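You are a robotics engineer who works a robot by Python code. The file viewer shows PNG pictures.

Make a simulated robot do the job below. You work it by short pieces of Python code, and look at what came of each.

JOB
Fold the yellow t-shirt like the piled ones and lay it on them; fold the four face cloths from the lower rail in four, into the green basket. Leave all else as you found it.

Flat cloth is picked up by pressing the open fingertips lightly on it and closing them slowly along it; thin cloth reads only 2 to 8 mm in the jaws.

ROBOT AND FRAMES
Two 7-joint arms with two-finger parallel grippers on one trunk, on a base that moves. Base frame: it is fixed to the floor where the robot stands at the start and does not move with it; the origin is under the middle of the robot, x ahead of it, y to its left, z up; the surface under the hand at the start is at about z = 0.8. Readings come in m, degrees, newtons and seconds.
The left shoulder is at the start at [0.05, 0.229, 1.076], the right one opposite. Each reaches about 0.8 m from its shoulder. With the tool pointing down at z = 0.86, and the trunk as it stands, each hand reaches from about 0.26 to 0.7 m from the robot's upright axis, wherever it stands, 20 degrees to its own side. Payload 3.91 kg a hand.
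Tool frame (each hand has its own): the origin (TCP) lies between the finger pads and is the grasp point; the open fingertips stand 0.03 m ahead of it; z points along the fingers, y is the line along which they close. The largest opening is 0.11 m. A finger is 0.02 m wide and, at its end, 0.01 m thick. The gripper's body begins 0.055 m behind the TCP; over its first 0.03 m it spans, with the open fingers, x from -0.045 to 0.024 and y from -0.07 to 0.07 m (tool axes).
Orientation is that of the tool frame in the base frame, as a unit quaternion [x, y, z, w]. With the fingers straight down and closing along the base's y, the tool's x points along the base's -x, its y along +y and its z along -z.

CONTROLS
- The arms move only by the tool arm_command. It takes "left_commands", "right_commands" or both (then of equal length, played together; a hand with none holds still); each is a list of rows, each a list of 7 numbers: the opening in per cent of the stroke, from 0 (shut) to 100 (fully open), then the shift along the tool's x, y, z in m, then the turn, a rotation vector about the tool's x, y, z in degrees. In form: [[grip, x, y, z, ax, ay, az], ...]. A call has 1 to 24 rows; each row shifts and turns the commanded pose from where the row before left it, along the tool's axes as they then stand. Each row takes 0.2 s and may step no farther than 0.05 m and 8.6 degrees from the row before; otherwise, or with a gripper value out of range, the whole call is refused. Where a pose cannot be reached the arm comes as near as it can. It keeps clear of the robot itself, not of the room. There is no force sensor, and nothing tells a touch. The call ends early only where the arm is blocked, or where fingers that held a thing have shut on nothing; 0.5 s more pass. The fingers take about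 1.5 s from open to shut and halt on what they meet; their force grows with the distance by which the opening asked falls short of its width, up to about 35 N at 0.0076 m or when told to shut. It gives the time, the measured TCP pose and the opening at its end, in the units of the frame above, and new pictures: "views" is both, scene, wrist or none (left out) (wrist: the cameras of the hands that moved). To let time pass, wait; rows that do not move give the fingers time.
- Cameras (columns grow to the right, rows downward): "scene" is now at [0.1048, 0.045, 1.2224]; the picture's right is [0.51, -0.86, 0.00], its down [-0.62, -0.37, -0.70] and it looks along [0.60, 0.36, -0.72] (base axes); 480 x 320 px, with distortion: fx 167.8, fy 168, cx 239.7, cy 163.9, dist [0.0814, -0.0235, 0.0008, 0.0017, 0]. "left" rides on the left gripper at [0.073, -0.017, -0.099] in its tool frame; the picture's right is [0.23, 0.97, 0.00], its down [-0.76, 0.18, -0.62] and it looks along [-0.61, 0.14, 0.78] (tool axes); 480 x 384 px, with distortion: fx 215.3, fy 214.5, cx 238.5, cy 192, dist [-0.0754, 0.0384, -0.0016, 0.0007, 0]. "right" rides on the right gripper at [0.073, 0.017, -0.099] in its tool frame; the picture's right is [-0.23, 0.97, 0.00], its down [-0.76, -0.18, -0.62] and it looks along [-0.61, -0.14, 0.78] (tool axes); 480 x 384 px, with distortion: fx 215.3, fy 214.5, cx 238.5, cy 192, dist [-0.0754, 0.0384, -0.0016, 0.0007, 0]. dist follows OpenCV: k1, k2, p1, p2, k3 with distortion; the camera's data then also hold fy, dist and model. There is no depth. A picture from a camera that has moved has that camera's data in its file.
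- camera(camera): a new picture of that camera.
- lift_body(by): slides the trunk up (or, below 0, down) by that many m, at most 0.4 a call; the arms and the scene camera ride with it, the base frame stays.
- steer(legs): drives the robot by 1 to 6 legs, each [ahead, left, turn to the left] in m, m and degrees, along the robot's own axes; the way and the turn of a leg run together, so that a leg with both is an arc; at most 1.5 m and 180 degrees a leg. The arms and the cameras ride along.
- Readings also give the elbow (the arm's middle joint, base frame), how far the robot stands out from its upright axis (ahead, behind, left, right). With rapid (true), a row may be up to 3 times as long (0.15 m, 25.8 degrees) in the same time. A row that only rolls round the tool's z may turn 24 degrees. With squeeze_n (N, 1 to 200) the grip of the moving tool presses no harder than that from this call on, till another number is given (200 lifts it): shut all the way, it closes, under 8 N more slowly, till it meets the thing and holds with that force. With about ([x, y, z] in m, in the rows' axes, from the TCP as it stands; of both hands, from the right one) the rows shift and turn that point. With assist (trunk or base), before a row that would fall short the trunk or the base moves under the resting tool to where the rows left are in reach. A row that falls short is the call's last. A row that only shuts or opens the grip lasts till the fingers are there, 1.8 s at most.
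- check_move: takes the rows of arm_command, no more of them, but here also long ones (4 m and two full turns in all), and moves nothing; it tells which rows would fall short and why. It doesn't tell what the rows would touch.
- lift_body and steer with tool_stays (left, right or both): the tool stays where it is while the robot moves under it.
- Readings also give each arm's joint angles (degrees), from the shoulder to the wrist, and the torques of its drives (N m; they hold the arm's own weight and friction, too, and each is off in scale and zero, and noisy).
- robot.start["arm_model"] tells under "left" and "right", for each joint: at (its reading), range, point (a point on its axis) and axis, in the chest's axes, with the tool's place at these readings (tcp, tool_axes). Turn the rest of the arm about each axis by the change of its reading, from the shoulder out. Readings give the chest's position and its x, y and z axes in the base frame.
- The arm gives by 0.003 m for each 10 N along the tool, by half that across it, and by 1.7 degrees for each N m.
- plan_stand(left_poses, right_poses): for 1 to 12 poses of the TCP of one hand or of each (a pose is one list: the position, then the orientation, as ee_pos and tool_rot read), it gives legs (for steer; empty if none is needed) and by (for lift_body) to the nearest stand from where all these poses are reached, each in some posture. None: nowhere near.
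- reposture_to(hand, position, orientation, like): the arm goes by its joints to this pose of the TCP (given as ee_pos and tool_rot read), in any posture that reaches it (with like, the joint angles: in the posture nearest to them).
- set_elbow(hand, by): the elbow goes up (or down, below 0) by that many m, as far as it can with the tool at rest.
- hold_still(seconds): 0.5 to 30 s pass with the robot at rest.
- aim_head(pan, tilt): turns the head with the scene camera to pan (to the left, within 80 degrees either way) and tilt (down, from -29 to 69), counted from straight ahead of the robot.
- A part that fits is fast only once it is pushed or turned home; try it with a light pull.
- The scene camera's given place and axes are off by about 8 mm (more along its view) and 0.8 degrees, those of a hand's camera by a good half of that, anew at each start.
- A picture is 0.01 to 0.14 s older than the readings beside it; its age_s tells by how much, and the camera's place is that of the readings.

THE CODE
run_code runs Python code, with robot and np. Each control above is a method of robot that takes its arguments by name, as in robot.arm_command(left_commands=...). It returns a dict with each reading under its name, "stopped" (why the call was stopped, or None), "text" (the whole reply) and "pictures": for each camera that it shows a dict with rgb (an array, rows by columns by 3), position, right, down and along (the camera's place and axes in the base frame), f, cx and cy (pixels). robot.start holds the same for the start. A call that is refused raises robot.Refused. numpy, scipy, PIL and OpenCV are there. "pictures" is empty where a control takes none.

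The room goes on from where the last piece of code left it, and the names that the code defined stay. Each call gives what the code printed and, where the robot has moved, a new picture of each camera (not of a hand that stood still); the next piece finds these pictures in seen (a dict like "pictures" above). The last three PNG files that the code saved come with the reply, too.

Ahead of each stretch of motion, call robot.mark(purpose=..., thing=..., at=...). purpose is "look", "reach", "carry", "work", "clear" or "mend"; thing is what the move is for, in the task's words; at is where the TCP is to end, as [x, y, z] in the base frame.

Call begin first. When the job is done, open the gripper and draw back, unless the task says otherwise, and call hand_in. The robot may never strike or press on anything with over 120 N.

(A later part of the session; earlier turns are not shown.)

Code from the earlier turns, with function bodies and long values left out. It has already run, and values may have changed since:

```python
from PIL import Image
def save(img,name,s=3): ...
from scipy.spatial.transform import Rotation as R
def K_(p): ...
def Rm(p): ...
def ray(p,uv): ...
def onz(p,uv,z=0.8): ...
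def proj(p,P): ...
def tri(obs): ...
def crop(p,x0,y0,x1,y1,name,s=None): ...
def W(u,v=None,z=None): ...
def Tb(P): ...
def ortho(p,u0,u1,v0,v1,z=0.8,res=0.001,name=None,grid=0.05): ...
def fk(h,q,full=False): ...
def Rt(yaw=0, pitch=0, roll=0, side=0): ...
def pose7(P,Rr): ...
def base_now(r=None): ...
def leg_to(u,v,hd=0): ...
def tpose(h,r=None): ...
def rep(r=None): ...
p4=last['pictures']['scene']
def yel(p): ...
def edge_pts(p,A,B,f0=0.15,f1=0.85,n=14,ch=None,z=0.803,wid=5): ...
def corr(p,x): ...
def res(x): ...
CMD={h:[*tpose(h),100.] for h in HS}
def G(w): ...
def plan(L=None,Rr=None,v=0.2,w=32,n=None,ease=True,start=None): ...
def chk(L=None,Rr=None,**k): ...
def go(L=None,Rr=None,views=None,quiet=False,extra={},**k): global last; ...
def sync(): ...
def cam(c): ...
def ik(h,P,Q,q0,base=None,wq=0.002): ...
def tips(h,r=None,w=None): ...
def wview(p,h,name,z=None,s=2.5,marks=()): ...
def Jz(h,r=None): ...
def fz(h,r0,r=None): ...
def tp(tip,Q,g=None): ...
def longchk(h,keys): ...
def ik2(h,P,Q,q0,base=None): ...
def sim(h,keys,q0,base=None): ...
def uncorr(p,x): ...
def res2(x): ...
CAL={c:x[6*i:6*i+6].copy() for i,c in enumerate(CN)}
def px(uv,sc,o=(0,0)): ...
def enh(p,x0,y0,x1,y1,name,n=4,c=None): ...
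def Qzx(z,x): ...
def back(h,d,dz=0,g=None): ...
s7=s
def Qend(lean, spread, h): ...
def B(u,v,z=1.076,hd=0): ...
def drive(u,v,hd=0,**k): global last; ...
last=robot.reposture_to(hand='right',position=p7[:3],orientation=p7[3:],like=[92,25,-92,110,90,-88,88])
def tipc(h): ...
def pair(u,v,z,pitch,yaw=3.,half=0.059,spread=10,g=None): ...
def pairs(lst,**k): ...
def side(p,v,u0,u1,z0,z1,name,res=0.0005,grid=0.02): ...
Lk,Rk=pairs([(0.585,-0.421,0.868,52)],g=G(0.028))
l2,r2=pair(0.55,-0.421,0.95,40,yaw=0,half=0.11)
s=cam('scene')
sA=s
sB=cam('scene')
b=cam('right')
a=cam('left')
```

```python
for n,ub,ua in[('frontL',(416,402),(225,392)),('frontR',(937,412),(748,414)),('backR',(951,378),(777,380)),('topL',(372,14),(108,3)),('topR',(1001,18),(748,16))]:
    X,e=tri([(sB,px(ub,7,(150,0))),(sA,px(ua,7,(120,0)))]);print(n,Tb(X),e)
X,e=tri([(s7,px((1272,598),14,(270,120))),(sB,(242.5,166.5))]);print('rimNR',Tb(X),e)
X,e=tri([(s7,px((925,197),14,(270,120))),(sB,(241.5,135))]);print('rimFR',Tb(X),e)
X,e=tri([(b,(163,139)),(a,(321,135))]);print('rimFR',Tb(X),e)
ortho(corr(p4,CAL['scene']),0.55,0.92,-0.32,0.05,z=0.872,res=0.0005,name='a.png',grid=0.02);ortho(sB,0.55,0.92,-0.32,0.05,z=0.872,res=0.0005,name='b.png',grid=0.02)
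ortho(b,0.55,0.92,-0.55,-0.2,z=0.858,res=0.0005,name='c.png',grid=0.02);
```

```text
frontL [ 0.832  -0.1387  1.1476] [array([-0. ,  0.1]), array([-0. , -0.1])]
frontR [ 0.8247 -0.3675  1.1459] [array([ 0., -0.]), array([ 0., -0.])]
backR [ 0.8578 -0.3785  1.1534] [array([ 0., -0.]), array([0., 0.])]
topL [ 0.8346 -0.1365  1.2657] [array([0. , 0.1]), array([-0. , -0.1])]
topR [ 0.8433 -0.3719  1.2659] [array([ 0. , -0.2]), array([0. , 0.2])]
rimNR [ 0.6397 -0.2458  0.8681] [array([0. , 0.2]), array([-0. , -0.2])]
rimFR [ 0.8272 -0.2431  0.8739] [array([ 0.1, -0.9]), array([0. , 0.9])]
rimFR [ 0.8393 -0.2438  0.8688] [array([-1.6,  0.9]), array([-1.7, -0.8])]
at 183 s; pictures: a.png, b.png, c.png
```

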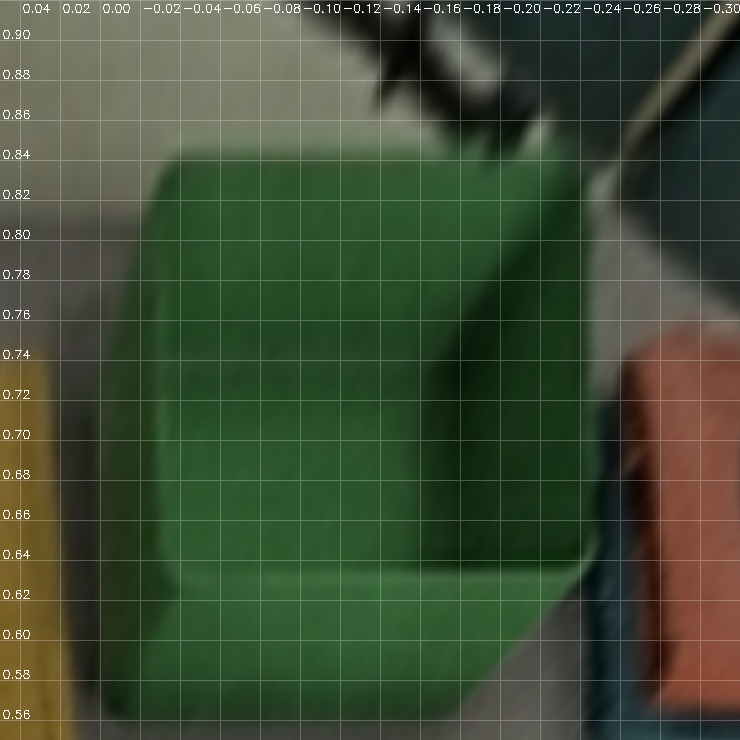

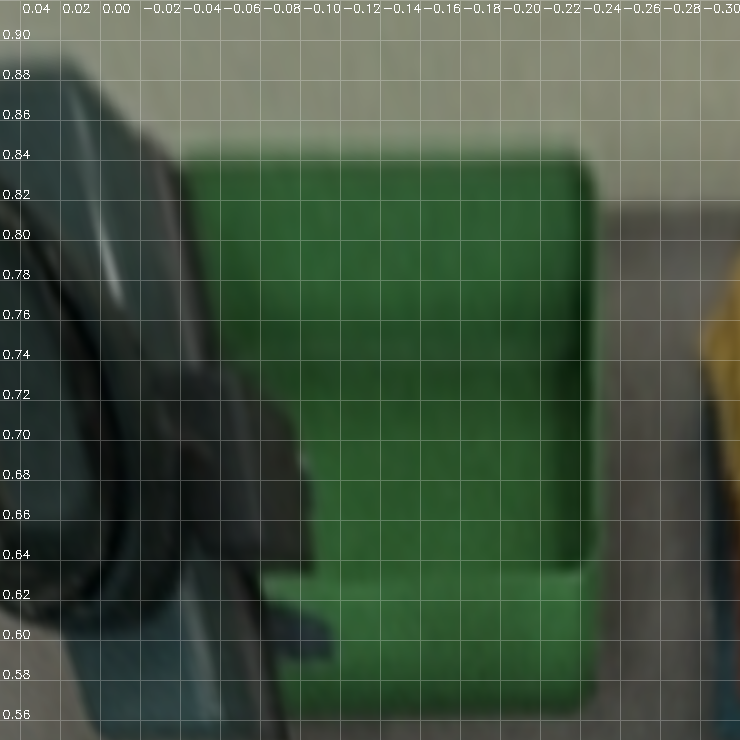

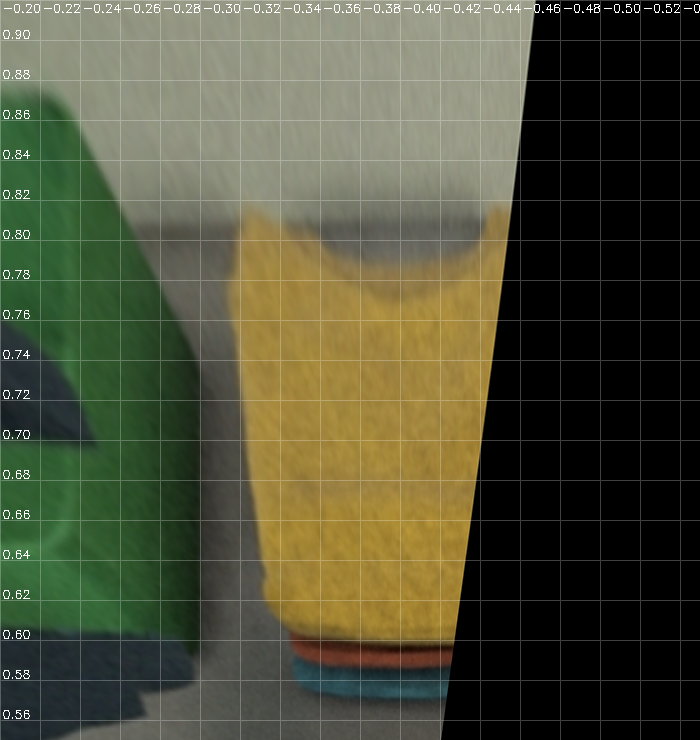

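```python
Lk,Rk=pairs([(0.66,-0.2535,1.03,80),(0.80,-0.2535,1.112,126)],yaw=0,half=0.097,spread=8,g=G(0.028))
chk(Lk,Rk,v=0.2,w=36)
for h,K in(('left',Lk),('right',Rk)): sim(h,[CMD[h]]+K,last[h+'_joint angles'])
```

```text
14 rows; every row is in reach
   [ 0.527 -0.127  0.972] [ 112   47 -105  133   61  -68    0] err 0 0 elb [0.35 0.2  1.16]
   [ 0.631 -0.152  1.035] [ 105   37 -109  123   12  -73   13] err 0 0 elb [0.39 0.16 1.14]
   [ 0.776 -0.152  1.095] [  94   21 -115   76  -44  -70   42] err 0 0 elb [0.44 0.08 1.09]
   [ 0.525 -0.357  0.972] [ 86  47 -78 133  56 -85  -8] err 0 0 elb [ 0.37 -0.68  1.07]
   [ 0.631 -0.355  1.035] [ 83  44 -84 125   8 -73  -5] err 0 0 elb [ 0.37 -0.67  1.05]
   [ 0.776 -0.355  1.095] [ 78  28 -88  78 -60 -56  34] err 0 0 elb [ 0.42 -0.6   1.02]
at 183 s; pictures: scene
```

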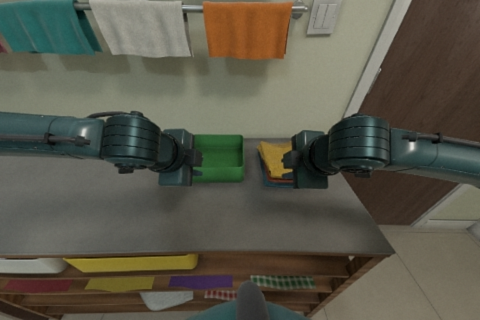

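```python
go(Lk,Rk,v=0.2,w=36);rep()
s=cam('scene');a=cam('left');b=cam('right');wview(a,'left','a.png');wview(b,'right','b.png')
```

```text
left N 14 err [0.2 0.3 0.6] 0.3 gap 0.0288
right N 14 err [-0.3  0.8  0.1] 0.3 gap 0.0291
t 185.9 stopped None base (array([ 0.0899, -0.2391,  1.0772]), np.float64(-0.13389884257258444))
left [ 0.7762 -0.152   1.0951] z [ 0.8  -0.14  0.58] x [0.12 0.99 0.08] gap 0.0288 
   q [93.2, 21.7, -113.0, 76.1, -45.4, -68.8, 41.7] elb [0.436 0.086 1.086] 
   tq [16.76, 0.89, 6.28, -1.54, -0.42, -0.64, -0.1]
right [ 0.7757 -0.3539  1.0946] z [0.8  0.14 0.58] x [ 0.11 -0.99  0.09] gap 0.0291 
   q [75.6, 27.8, -84.3, 77.7, -62.4, -53.9, 32.3] elb [ 0.414 -0.596  1.008] 
   tq [16.67, 1.13, 6.59, 1.85, -0.54, -0.62, -0.01]
at 186 s; pictures: scene, right, left, a.png, b.png
```

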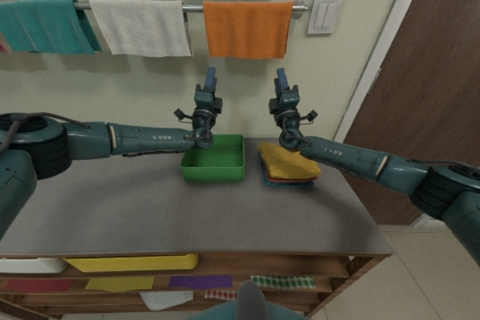

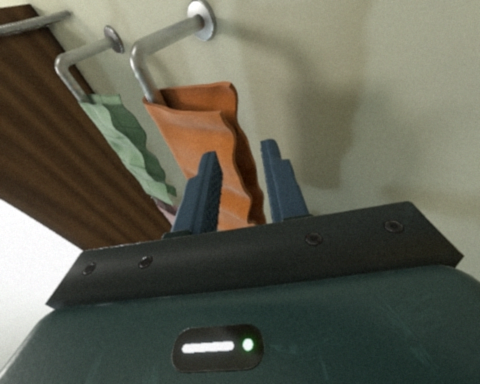

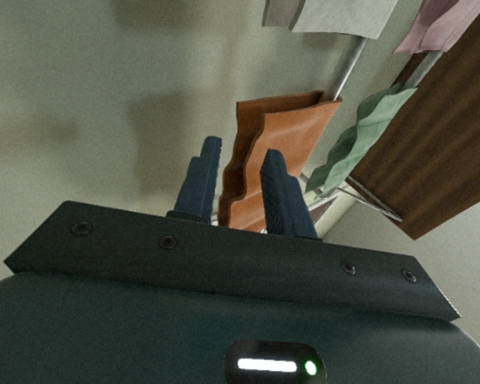

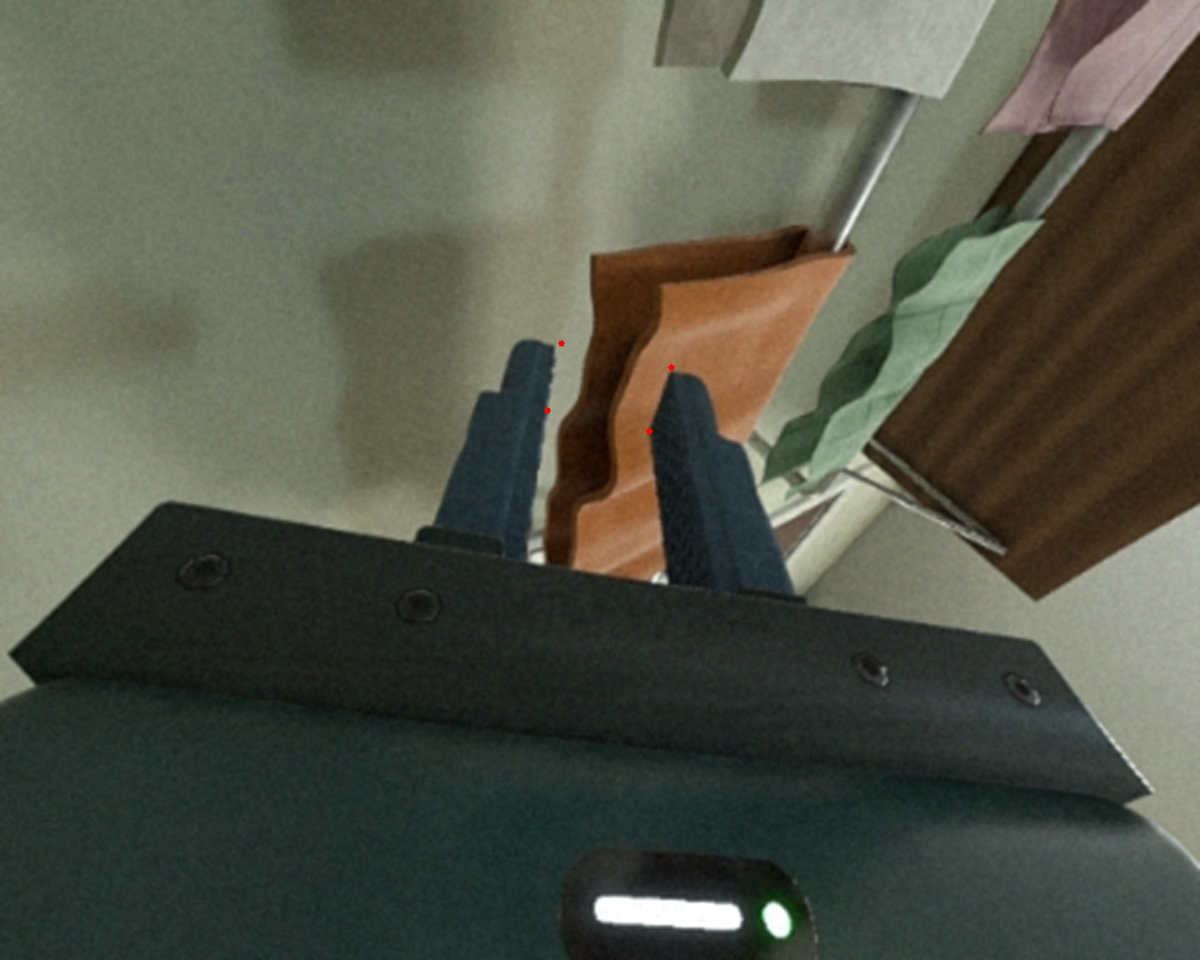

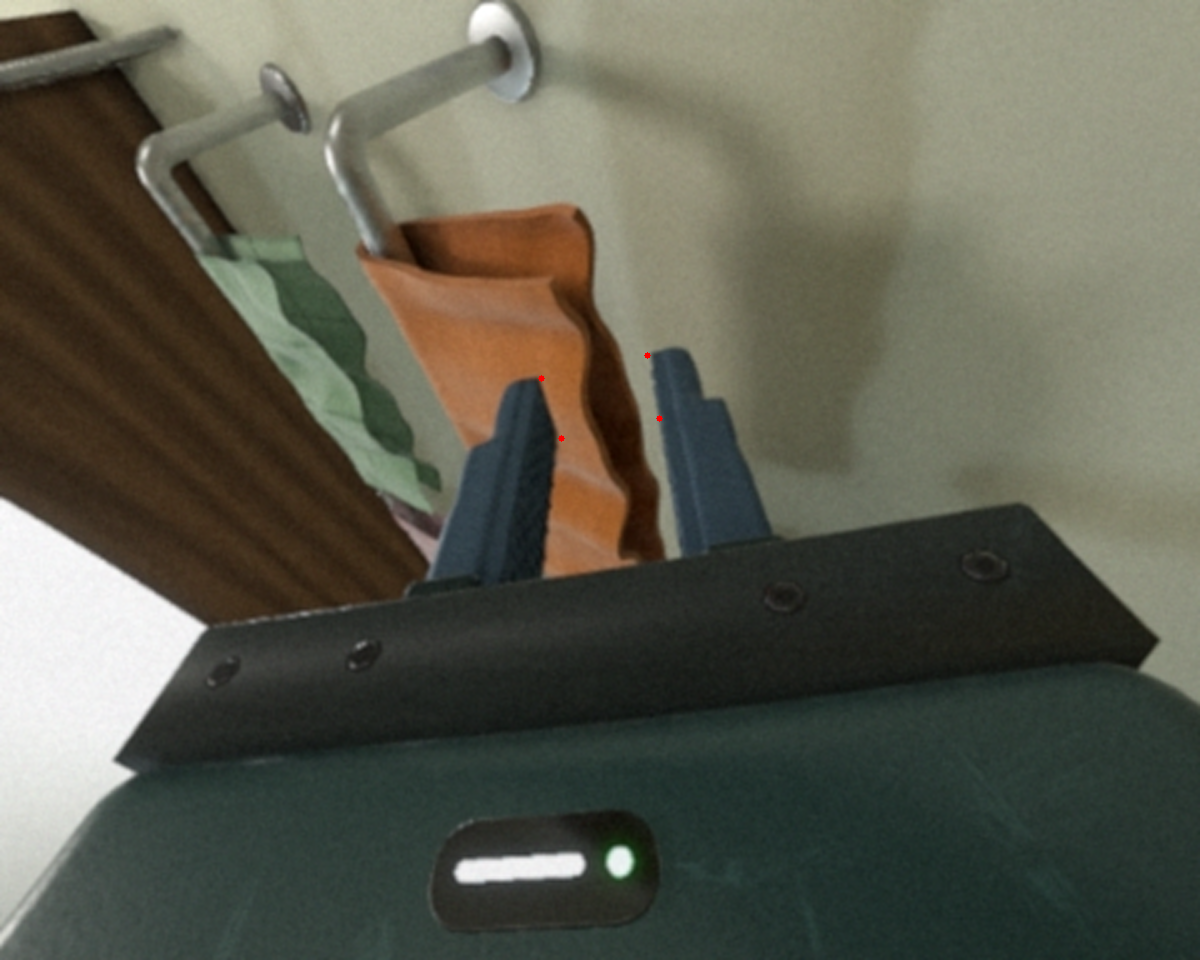

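```python
X,e=tri([(sB,px((416,402),7,(150,0))),(sA,px((225,392),7,(120,0))),(a,px((662,286),2.5))]);print('fL',Tb(X),e)
X,e=tri([(sB,px((937,412),7,(150,0))),(sA,px((748,414),7,(120,0))),(b,px((552,279),2.5))]);print('fR',Tb(X),e)
X,e=tri([(sB,px((951,378),7,(150,0))),(sA,px((777,380),7,(120,0))),(b,px((572,205),2.5))]);print('bR',Tb(X),e)
def under(a,b,vc,z,name):
    ortho(a,0.78,0.90,vc-0.15,vc+0.15,z=z,res=0.00025,name='t1.png',grid=0.02);ortho(b,0.78,0.90,vc-0.15,vc+0.15,z=z,res=0.00025,name='t2.png',grid=0.02)
    import os
    im=np.vstack([np.array(Image.open('t1.png')),np.array(Image.open('t2.png'))]);os.remove('t1.png');os.remove('t2.png');Image.fromarray(im).save(name)
under(a,b,-0.2535,1.146,'a.png')
```

```text
fL [ 0.8249 -0.1418  1.1481] [array([0.7, 0.3]), array([0. , 0.1]), array([ 2.1, -2.3])]
fR [ 0.8279 -0.3676  1.1453] [array([-0.2,  0. ]), array([0.1, 0. ]), array([-0.4, -0.1])]
bR [ 0.8563 -0.3784  1.1537] [array([ 0.1, -0.1]), array([-0.1,  0. ]), array([0.1, 0.1])]
at 186 s; pictures: a.png
```

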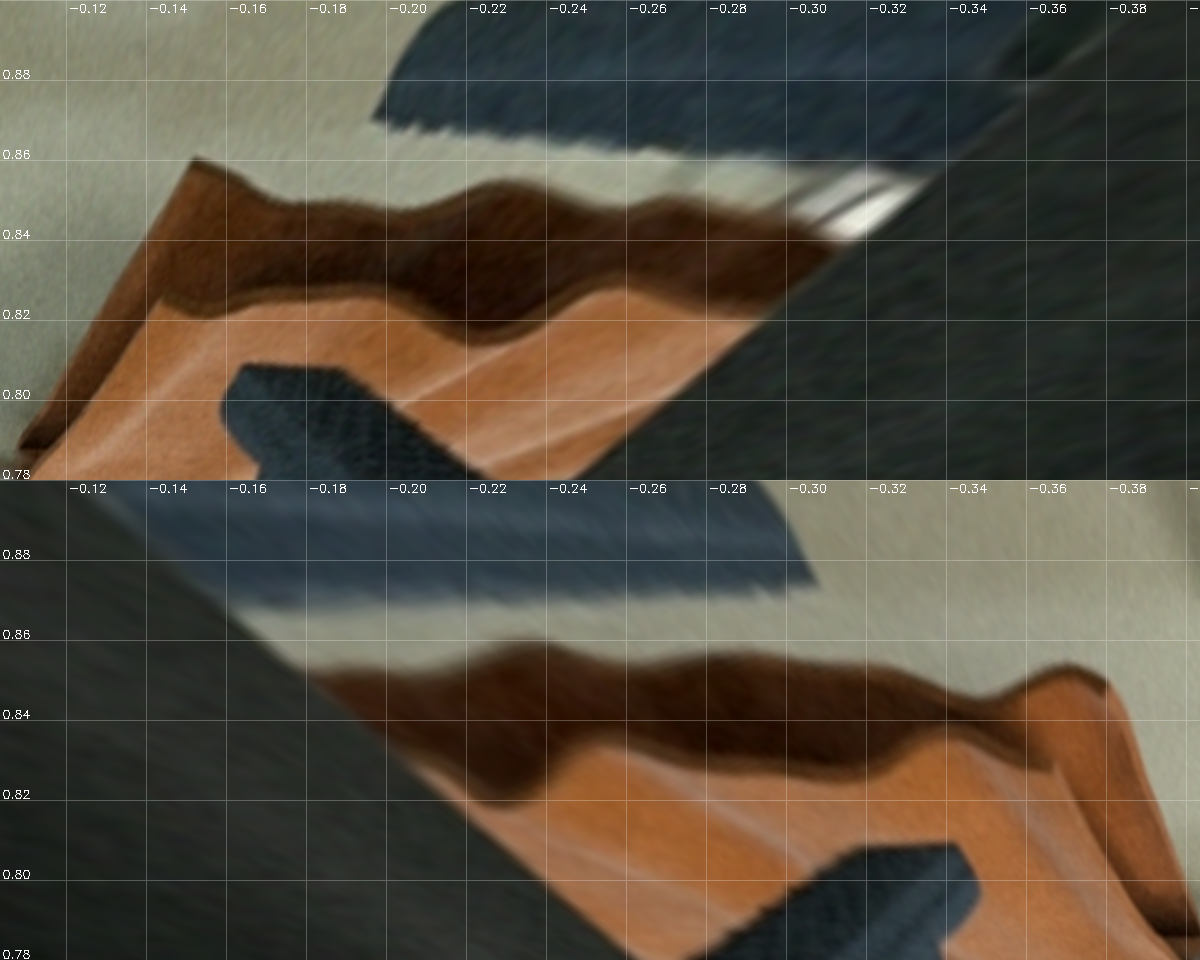

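```python
def up(h,u,v,z,pitch,g=None,spread=8):
    Q=R.from_euler('y',-pitch,degrees=True)*(Rt(side=-spread,roll=90) if h=='left' else Rt(side=spread,roll=-90))
    return tp([u,v,z],Q,g)
def enter(pL,pR):
    Lk=[up('left',pL[0]-0.002,pL[1],pL[2]-0.012,138,G(0.026)),up('left',pL[0],pL[1],pL[2]+0.021,140)]
    Rk=[up('right',pR[0]-0.002,pR[1],pR[2]-0.012,138,G(0.026)),up('right',pR[0],pR[1],pR[2]+0.021,140)]
    chk(Lk,Rk,v=0.06,w=25);go(Lk,Rk,v=0.06,w=25)
enter((0.824,-0.155,1.147),(0.830,-0.355,1.146))
a=cam('left');b=cam('right');crop(a,150,70,350,230,'a.png');crop(b,130,70,330,230,'b.png')
```

```text
8 rows; every row is in reach
left N 8 err [-0.4  1.   0.4] 0.2 gap 0.0258
right N 8 err [-0.4  0.9  0.3] 0.1 gap 0.0261
a.png origin 150 70 scale 6
b.png origin 130 70 scale 6
at 188 s; pictures: scene, right, left, a.png, b.png
```

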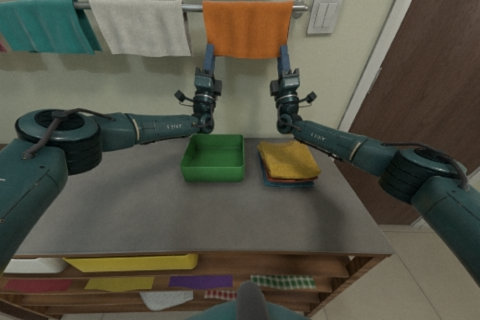

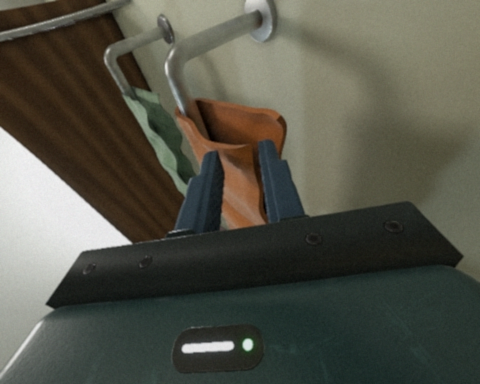

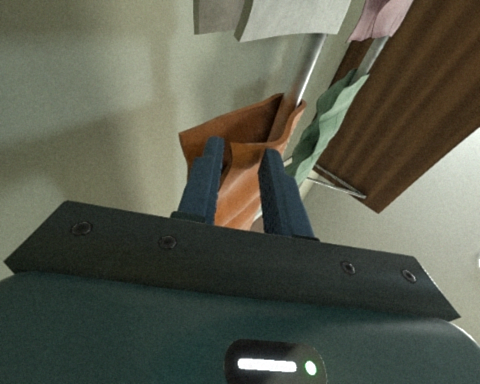

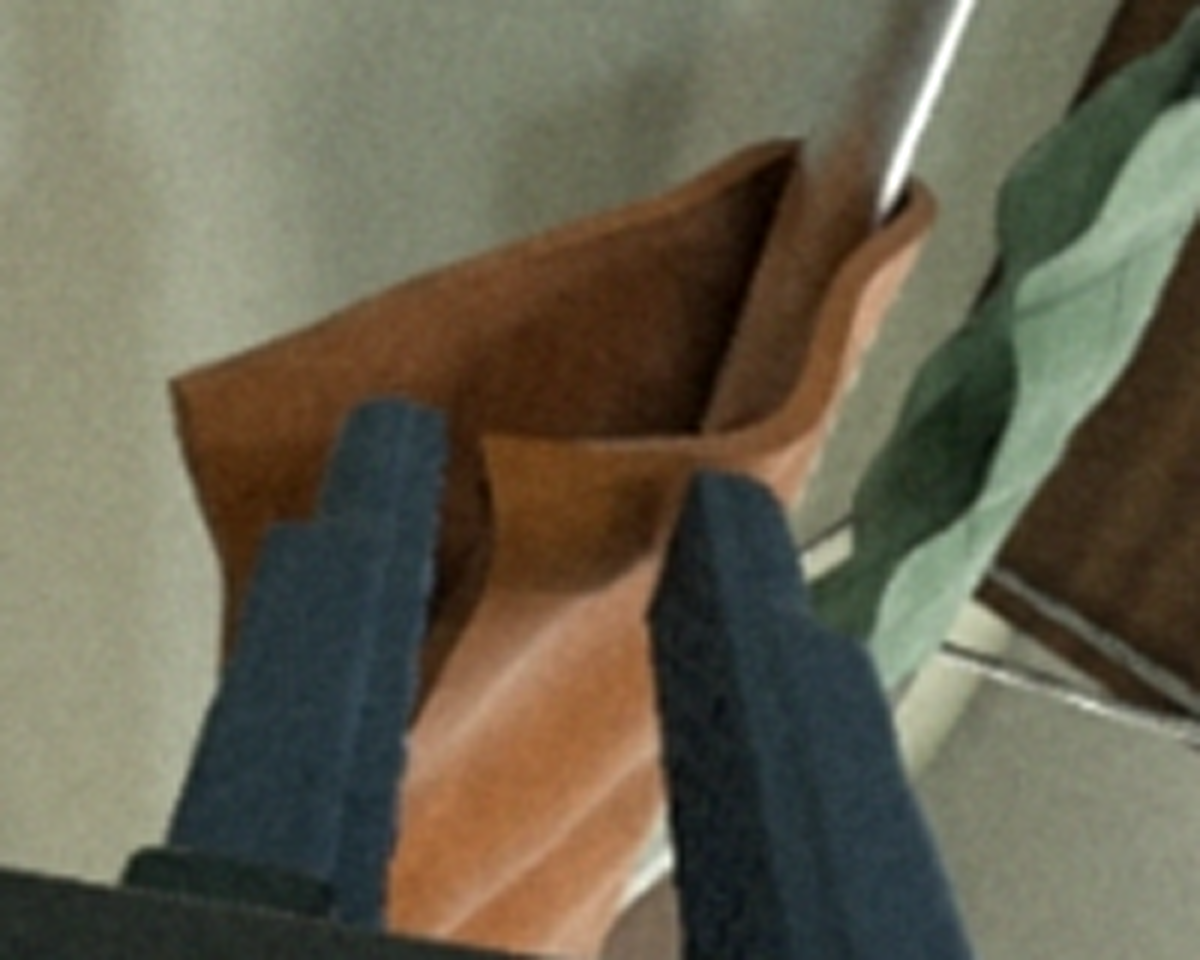

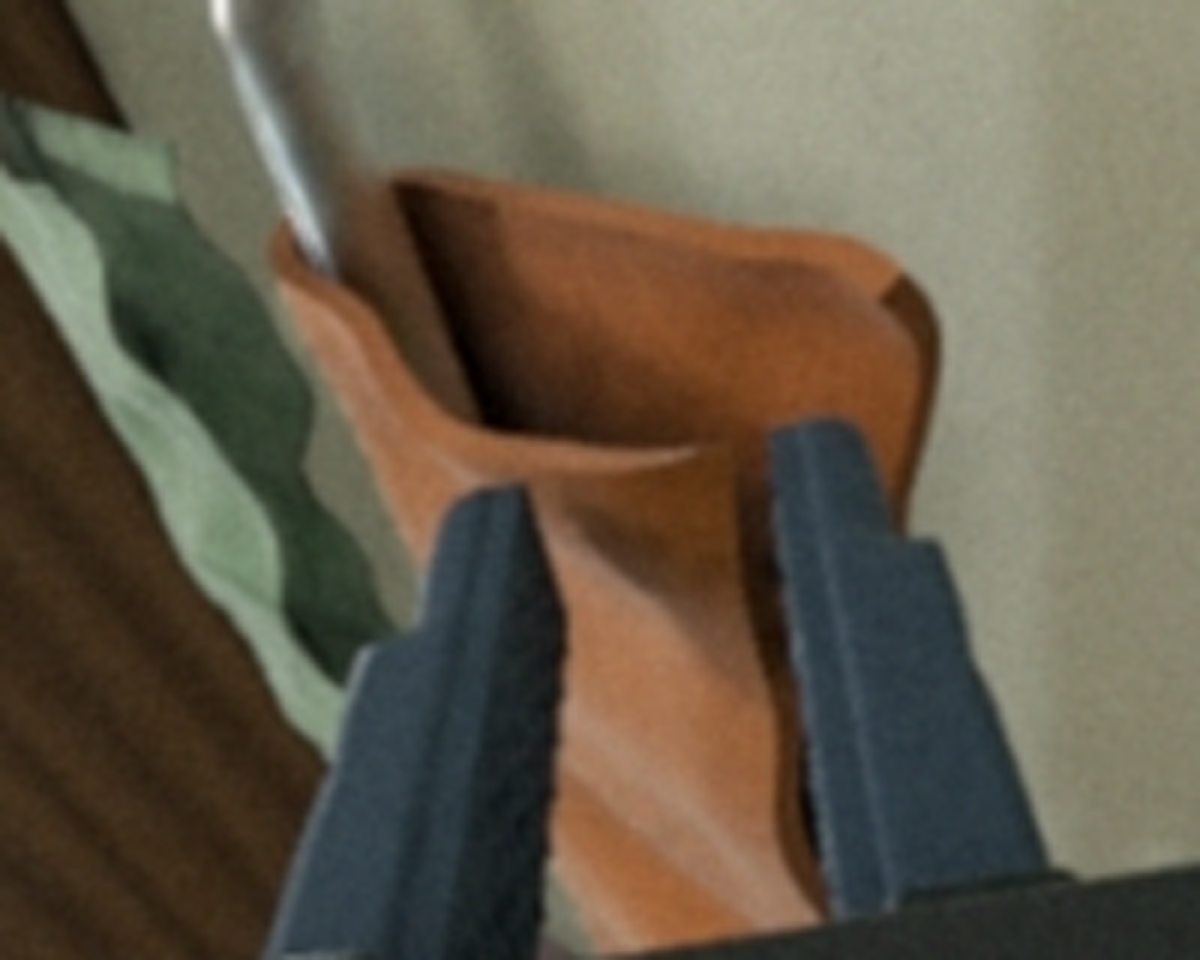

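```python
go([(None,None,0)],[(None,None,0)],n=4,ease=False)
robot.mark(purpose='carry',thing='orange face cloth, off the rail to the counter',at=list(W(0.48,-0.36,1.09)))
vc=-0.255
def seq(lst,vc,spread=8,yaw=0):
    p=[pair(u,vc,z,pt,yaw=yaw,half=hf,spread=spread) for u,z,pt,hf in lst];return [a[0] for a in p],[a[1] for a in p]
Lk,Rk=seq([(0.77,1.195,122,0.102),(0.68,1.235,98,0.104),(0.60,1.24,75,0.1045)],vc)
chk(Lk,Rk,v=0.12,w=30);go(Lk,Rk,v=0.12,w=30)
s=cam('scene');a=cam('left');save(s['rgb'],'a.png',2)
```

```text
left N 4 err [-0.4  1.  -0. ] 0.2 gap 0.0033
right N 4 err [-0.3  0.8  0.6] 0.1 gap 0.0027
13 rows; every row is in reach
left N 13 err [ 0.1  1.  -0.1] 0.3 gap 0.0033
right N 13 err [0.2 0.6 0.5] 0.1 gap 0.0027
at 195 s; pictures: scene, right, left, a.png
```

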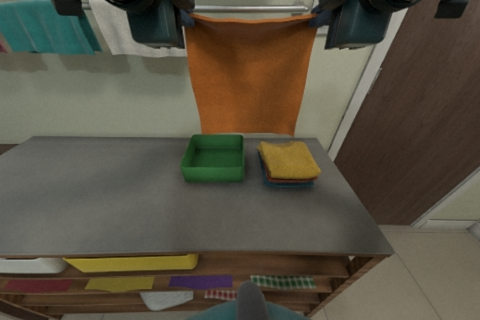

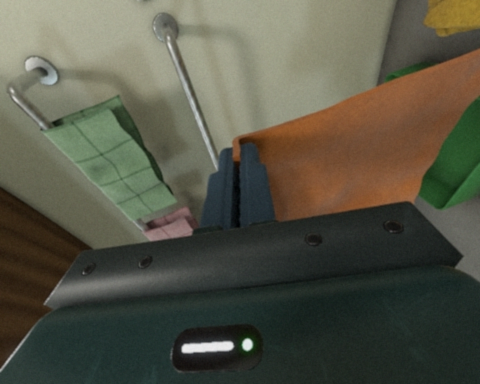

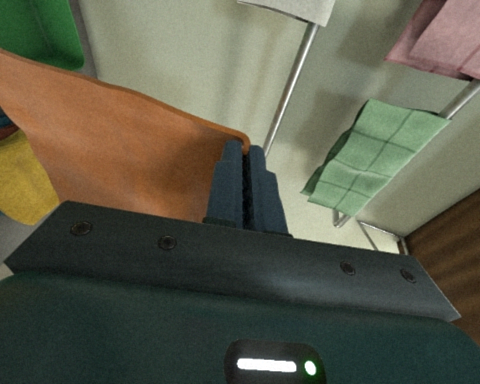

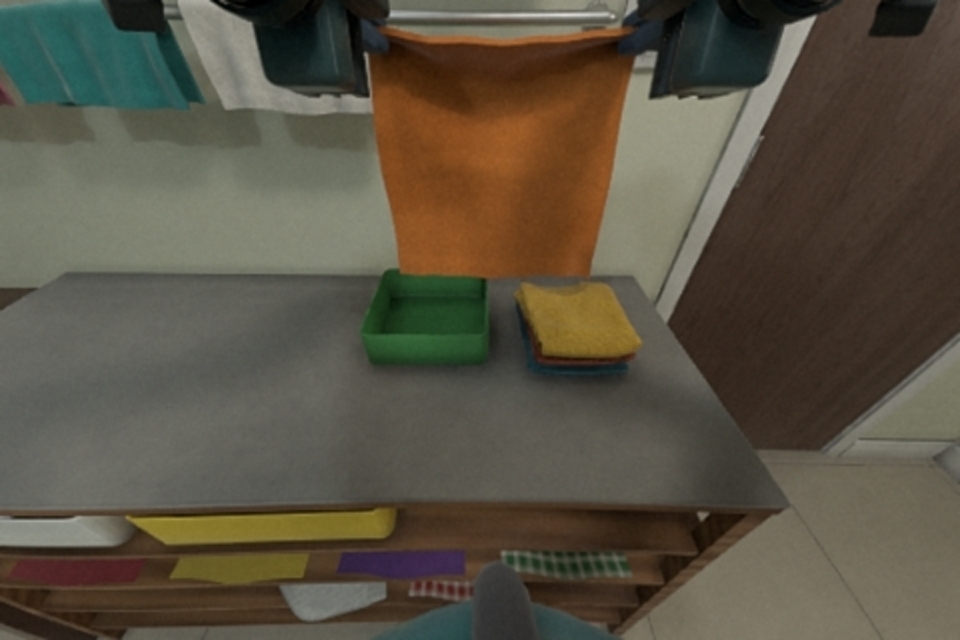

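```python
vc=-0.20;HF=0.1045
Lk,Rk=seq([(0.48,1.12,30,HF),(0.44,1.04,10,HF),(0.47,1.01,4,HF),(0.53,0.965,0,HF),(0.575,0.915,0,HF)],vc)
chk(Lk,Rk,v=0.15,w=34)
robot.mark(purpose='work',thing='orange face cloth: lay and fold in half',at=list(W(0.46,vc-HF,0.84)))
go(Lk,Rk,v=0.15,w=34);rep()
s=cam('scene');a=cam('left');b=cam('right');ortho(s,0.38,0.66,vc-0.17,vc+0.17,z=0.803,res=0.0004,name='a.png',grid=0.02);ortho(a,0.38,0.66,vc-0.17,vc+0.17,z=0.803,res=0.0004,name='b.png',grid=0.02);ortho(b,0.38,0.66,vc-0.17,vc+0.17,z=0.803,res=0.0004,name='c.png',grid=0.02);
```

```text
18 rows; every row is in reach
left N 18 err [-0.1  1.1 -0.2] 0.3 gap 0.0033
right N 18 err [0.9 0.2 0.3] 0.2 gap 0.0027
t 202.0 stopped None base (array([ 0.09  , -0.2392,  1.0779]), np.float64(-0.13389884257258444))
left [ 0.5749 -0.0902  0.9445] z [-0.   -0.14 -0.99] x [ 0.    0.99 -0.14] gap 0.0033 
   q [107.7, 38.6, -104.5, 95.1, 108.1, -79.4, -36.3] elb [0.385 0.168 1.151] 
   tq [13.36, -0.28, 6.15, -1.6, 0.06, 0.03, 0.0]
right [ 0.5759 -0.3085  0.945 ] z [ 0.    0.14 -0.99] x [ 0.   -0.99 -0.14] gap 0.0027 
   q [92.4, 26.9, -83.4, 90.1, 95.7, -90.6, -26.5] elb [ 0.424 -0.591  1.092] 
   tq [15.02, 0.43, 6.25, 0.4, -0.07, 0.07, 0.07]
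at 203 s; pictures: scene, right, left, a.png, b.png, c.png
```

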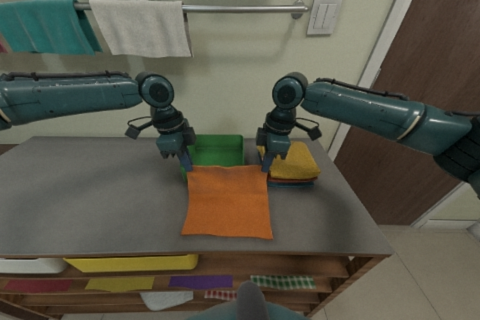

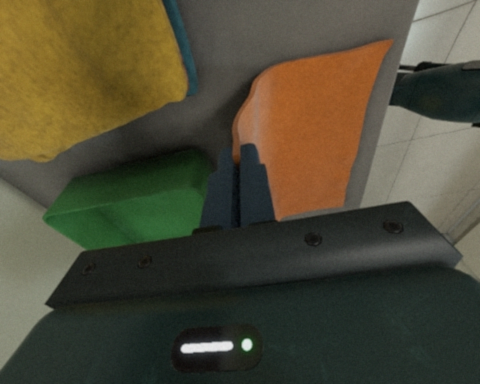

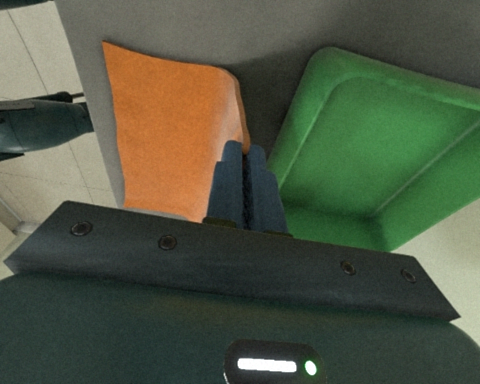

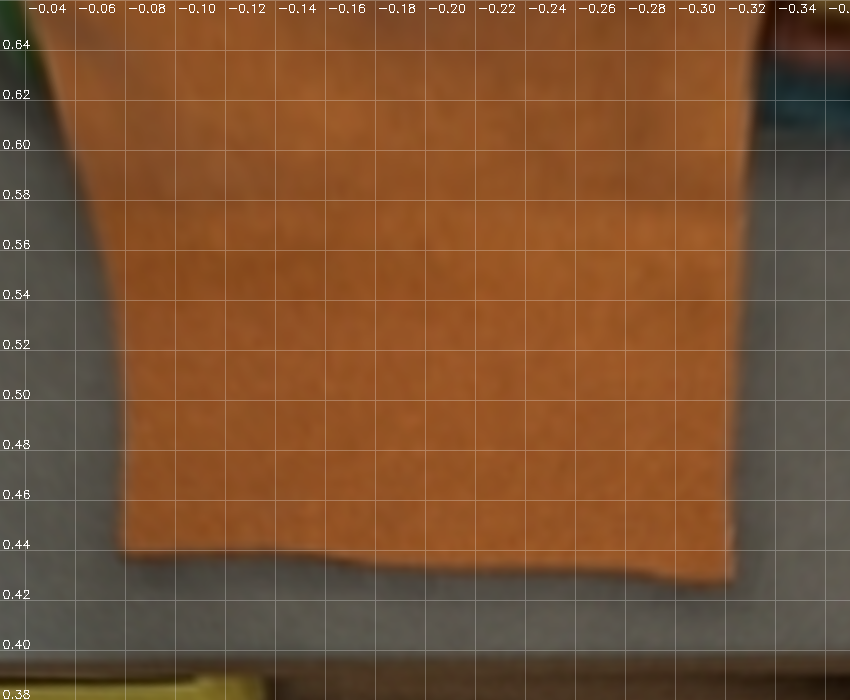

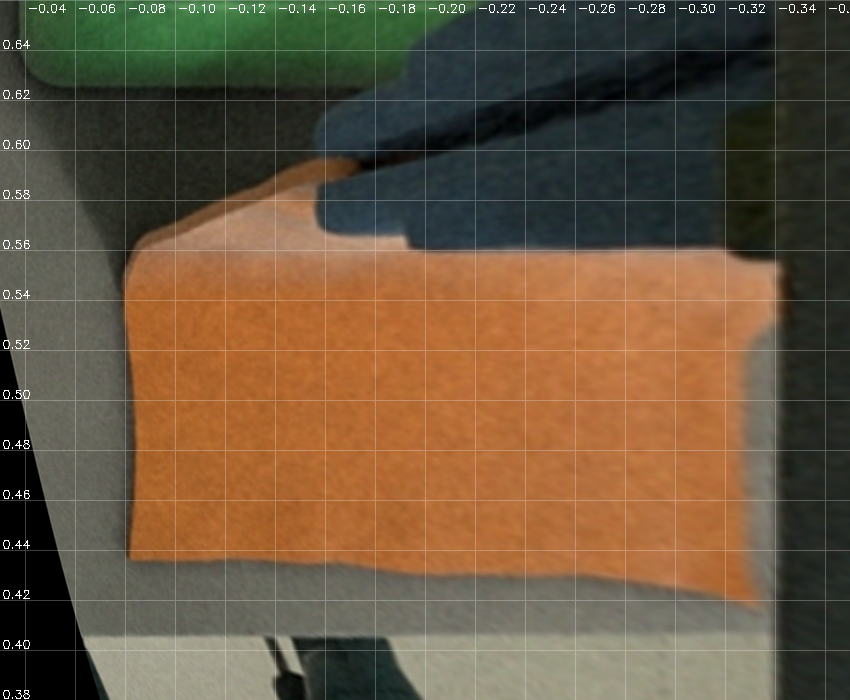

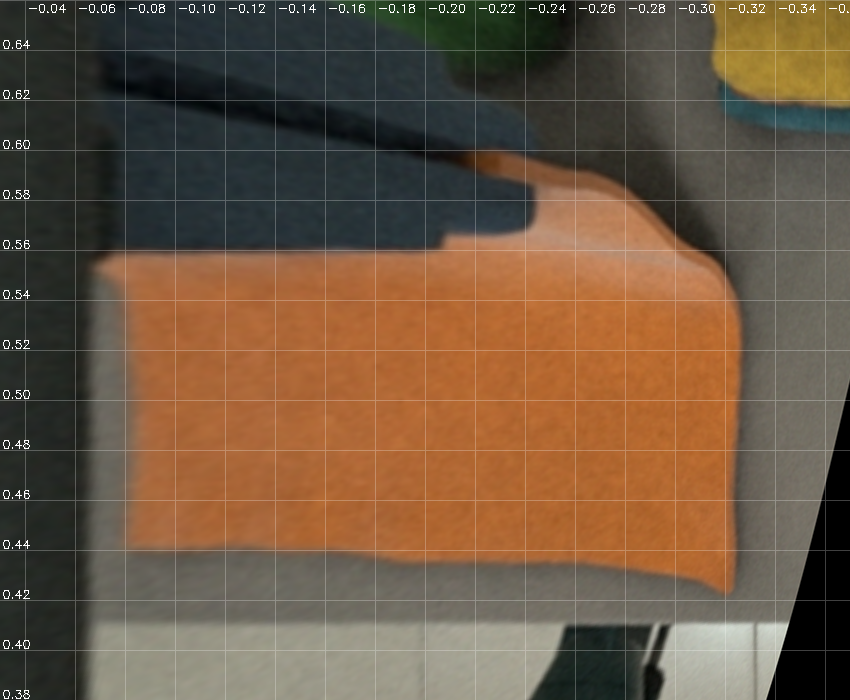

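```python
def halffold(ue,vc,yaw,bite=0.022):
    c=np.cos(np.radians(yaw));s_=np.sin(np.radians(yaw));P=[]
    for du,z,pt in[(0.095,0.895,14),(0.052,0.857,28),(bite+0.001,0.816,35)]:
        P.append(pair(ue+du*c,vc+du*s_,z,pt,yaw=yaw,half=HF,spread=8))
    return [p[0] for p in P],[p[1] for p in P]
Lk,Rk=halffold(0.4335,-0.2015,-2.2)
chk(Lk,Rk,v=0.1,w=28);go(Lk,Rk,v=0.1,w=28)
a=cam('left');b=cam('right');crop(a,100,20,400,230,'a.png');crop(b,80,20,380,230,'b.png')
```

```text
11 rows; left hand would fall short: row 10, 11 (row 10: joint 4 at its end (1 is at the shoulder); short by 0.008 m and 1.0 degrees; the last pose is in reach with the trunk moved by 0.05 m; with assist the robot looks for a place from which the rows are in reach)
left N 11 err [ 9.4  0.4 12.9] 2.3 gap 0.0033
right N 11 err [4.7 0.8 7.4] 1.2 gap 0.0027
!! None time_s: 205.0
left_ee_pos: [0.459, 0.0558, 0.8532]
left_tool_rot: [0.591, 0.753, 0.184, 0.223]
left_finger_gap: 0.0033
left_joint angles: [100.1, 52.4, -118.3, 143.9, 41.6, -67.7, 9.4]
left_joint torques: [9.26, -0.87, 4.85, 0.1, -0.5, -0.06, -0.13]
left_elbow: [0.254, 0.3218, 1.1019]
left hand out of reach, approached as far as the arm can: row 10 (row 10: joint 4 at its end (1 is at the shoulder); short by 0.008 m and 1.0 degrees)
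right_ee_pos: [0.5155, -0.1539, 0.8477]
right_tool_rot: [0.776, -0.556, 0.12, -0.273]
right_finger_gap: 0.0027
right_joint angles: [83.6, 33.1, -102.6, 139.7, 39.7
t 205.0 stopped None base (array([ 0.0901, -0.2389,  1.0763]), np.float64(-0.13389884257258444))
left [ 0.453  -0.0927  0.8532] z [ 0.53 -0.16 -0.83] x [ 0.12  0.99 -0.12] gap 0.0033 
   q [100.1, 52.4, -118.3, 143.9, 41.6, -67.7, 9.4] elb [0.343 0.225 1.102] 
   tq [9.26, -0.87, 4.85, 0.1, -0.5, -0.06, -0.13]
right [ 0.44   -0.3095  0.8477] z [ 0.56  0.12 -0.82] x [ 0.04 -0.99 -0.12] gap 0.0027 
   q [83.6, 33.1, -102.6, 139.7, 39.7, -88.3, 20.1] elb [ 0.408 -0.622  1.042] 
   tq [10.41, 0.9, 4.9, 1.99, -0.76, -0.19, 0.06]
Traceback (most recent call last):
  File "code72", line 8, in <module>
    chk(Lk,Rk,v=0.1,w=28);go(Lk,Rk,v=0.1,w=28)
                          ~~^^^^^^^^^^^^^^^^^^
  File "code10", line 57, in go
    raise RuntimeError('move fell short')
RuntimeError: move fell short
at 205 s; pictures: scene, right, left
```

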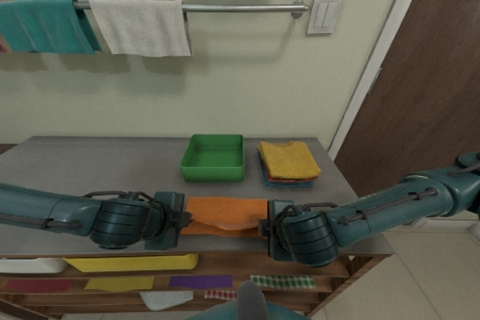

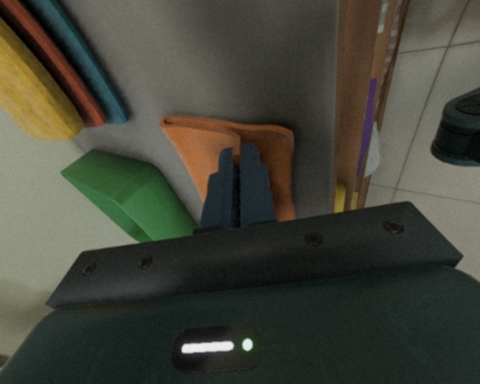

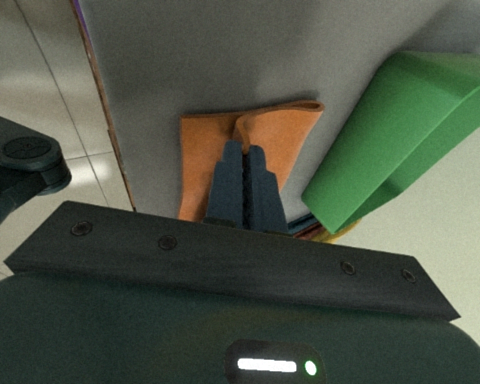

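```python
sync()
def gc(L=None,Rr=None,**k):
    kk={a:b for a,b in k.items() if a not in('views','quiet','extra')}
    rows,pts=plan(L,Rr,**kk)
    if len(next(iter(rows.values())))>24: rows,pts=plan(L,Rr,**{**kk,'n':None,'v':0.3,'w':50,'ease':False})
    t=robot.check_move(**{h+'_commands':a[:24] for h,a in rows.items()})['text']
    if 'every row is in reach' not in t: raise RuntimeError('not moved: '+t)
    return go(L,Rr,**k)
a=cam('left');b=cam('right');s=cam('scene');enh(a,160,80,340,230,'a.png',c='left');enh(b,140,90,320,230,'b.png',c='right');enh(s,170,185,290,245,'c.png',c='scene')
print(tipc('left'),tipc('right'))
print(Tb(onz(a,[(181,116),(321,105)],0.803)),Tb(onz(b,[(294,131),(162,123)],0.803)))
```

```text
a.png origin 160 80 scale 6
b.png origin 140 90 scale 7
c.png origin 170 185 scale 11
[ 0.4689 -0.0976  0.8282] [ 0.4567 -0.3059  0.823 ]
[[ 0.436  -0.0796  0.803 ]
 [ 0.5636 -0.0832  0.803 ]] [[ 0.4248 -0.3195  0.803 ]
 [ 0.5571 -0.3177  0.803 ]]
at 205 s; pictures: a.png, b.png, c.png
```

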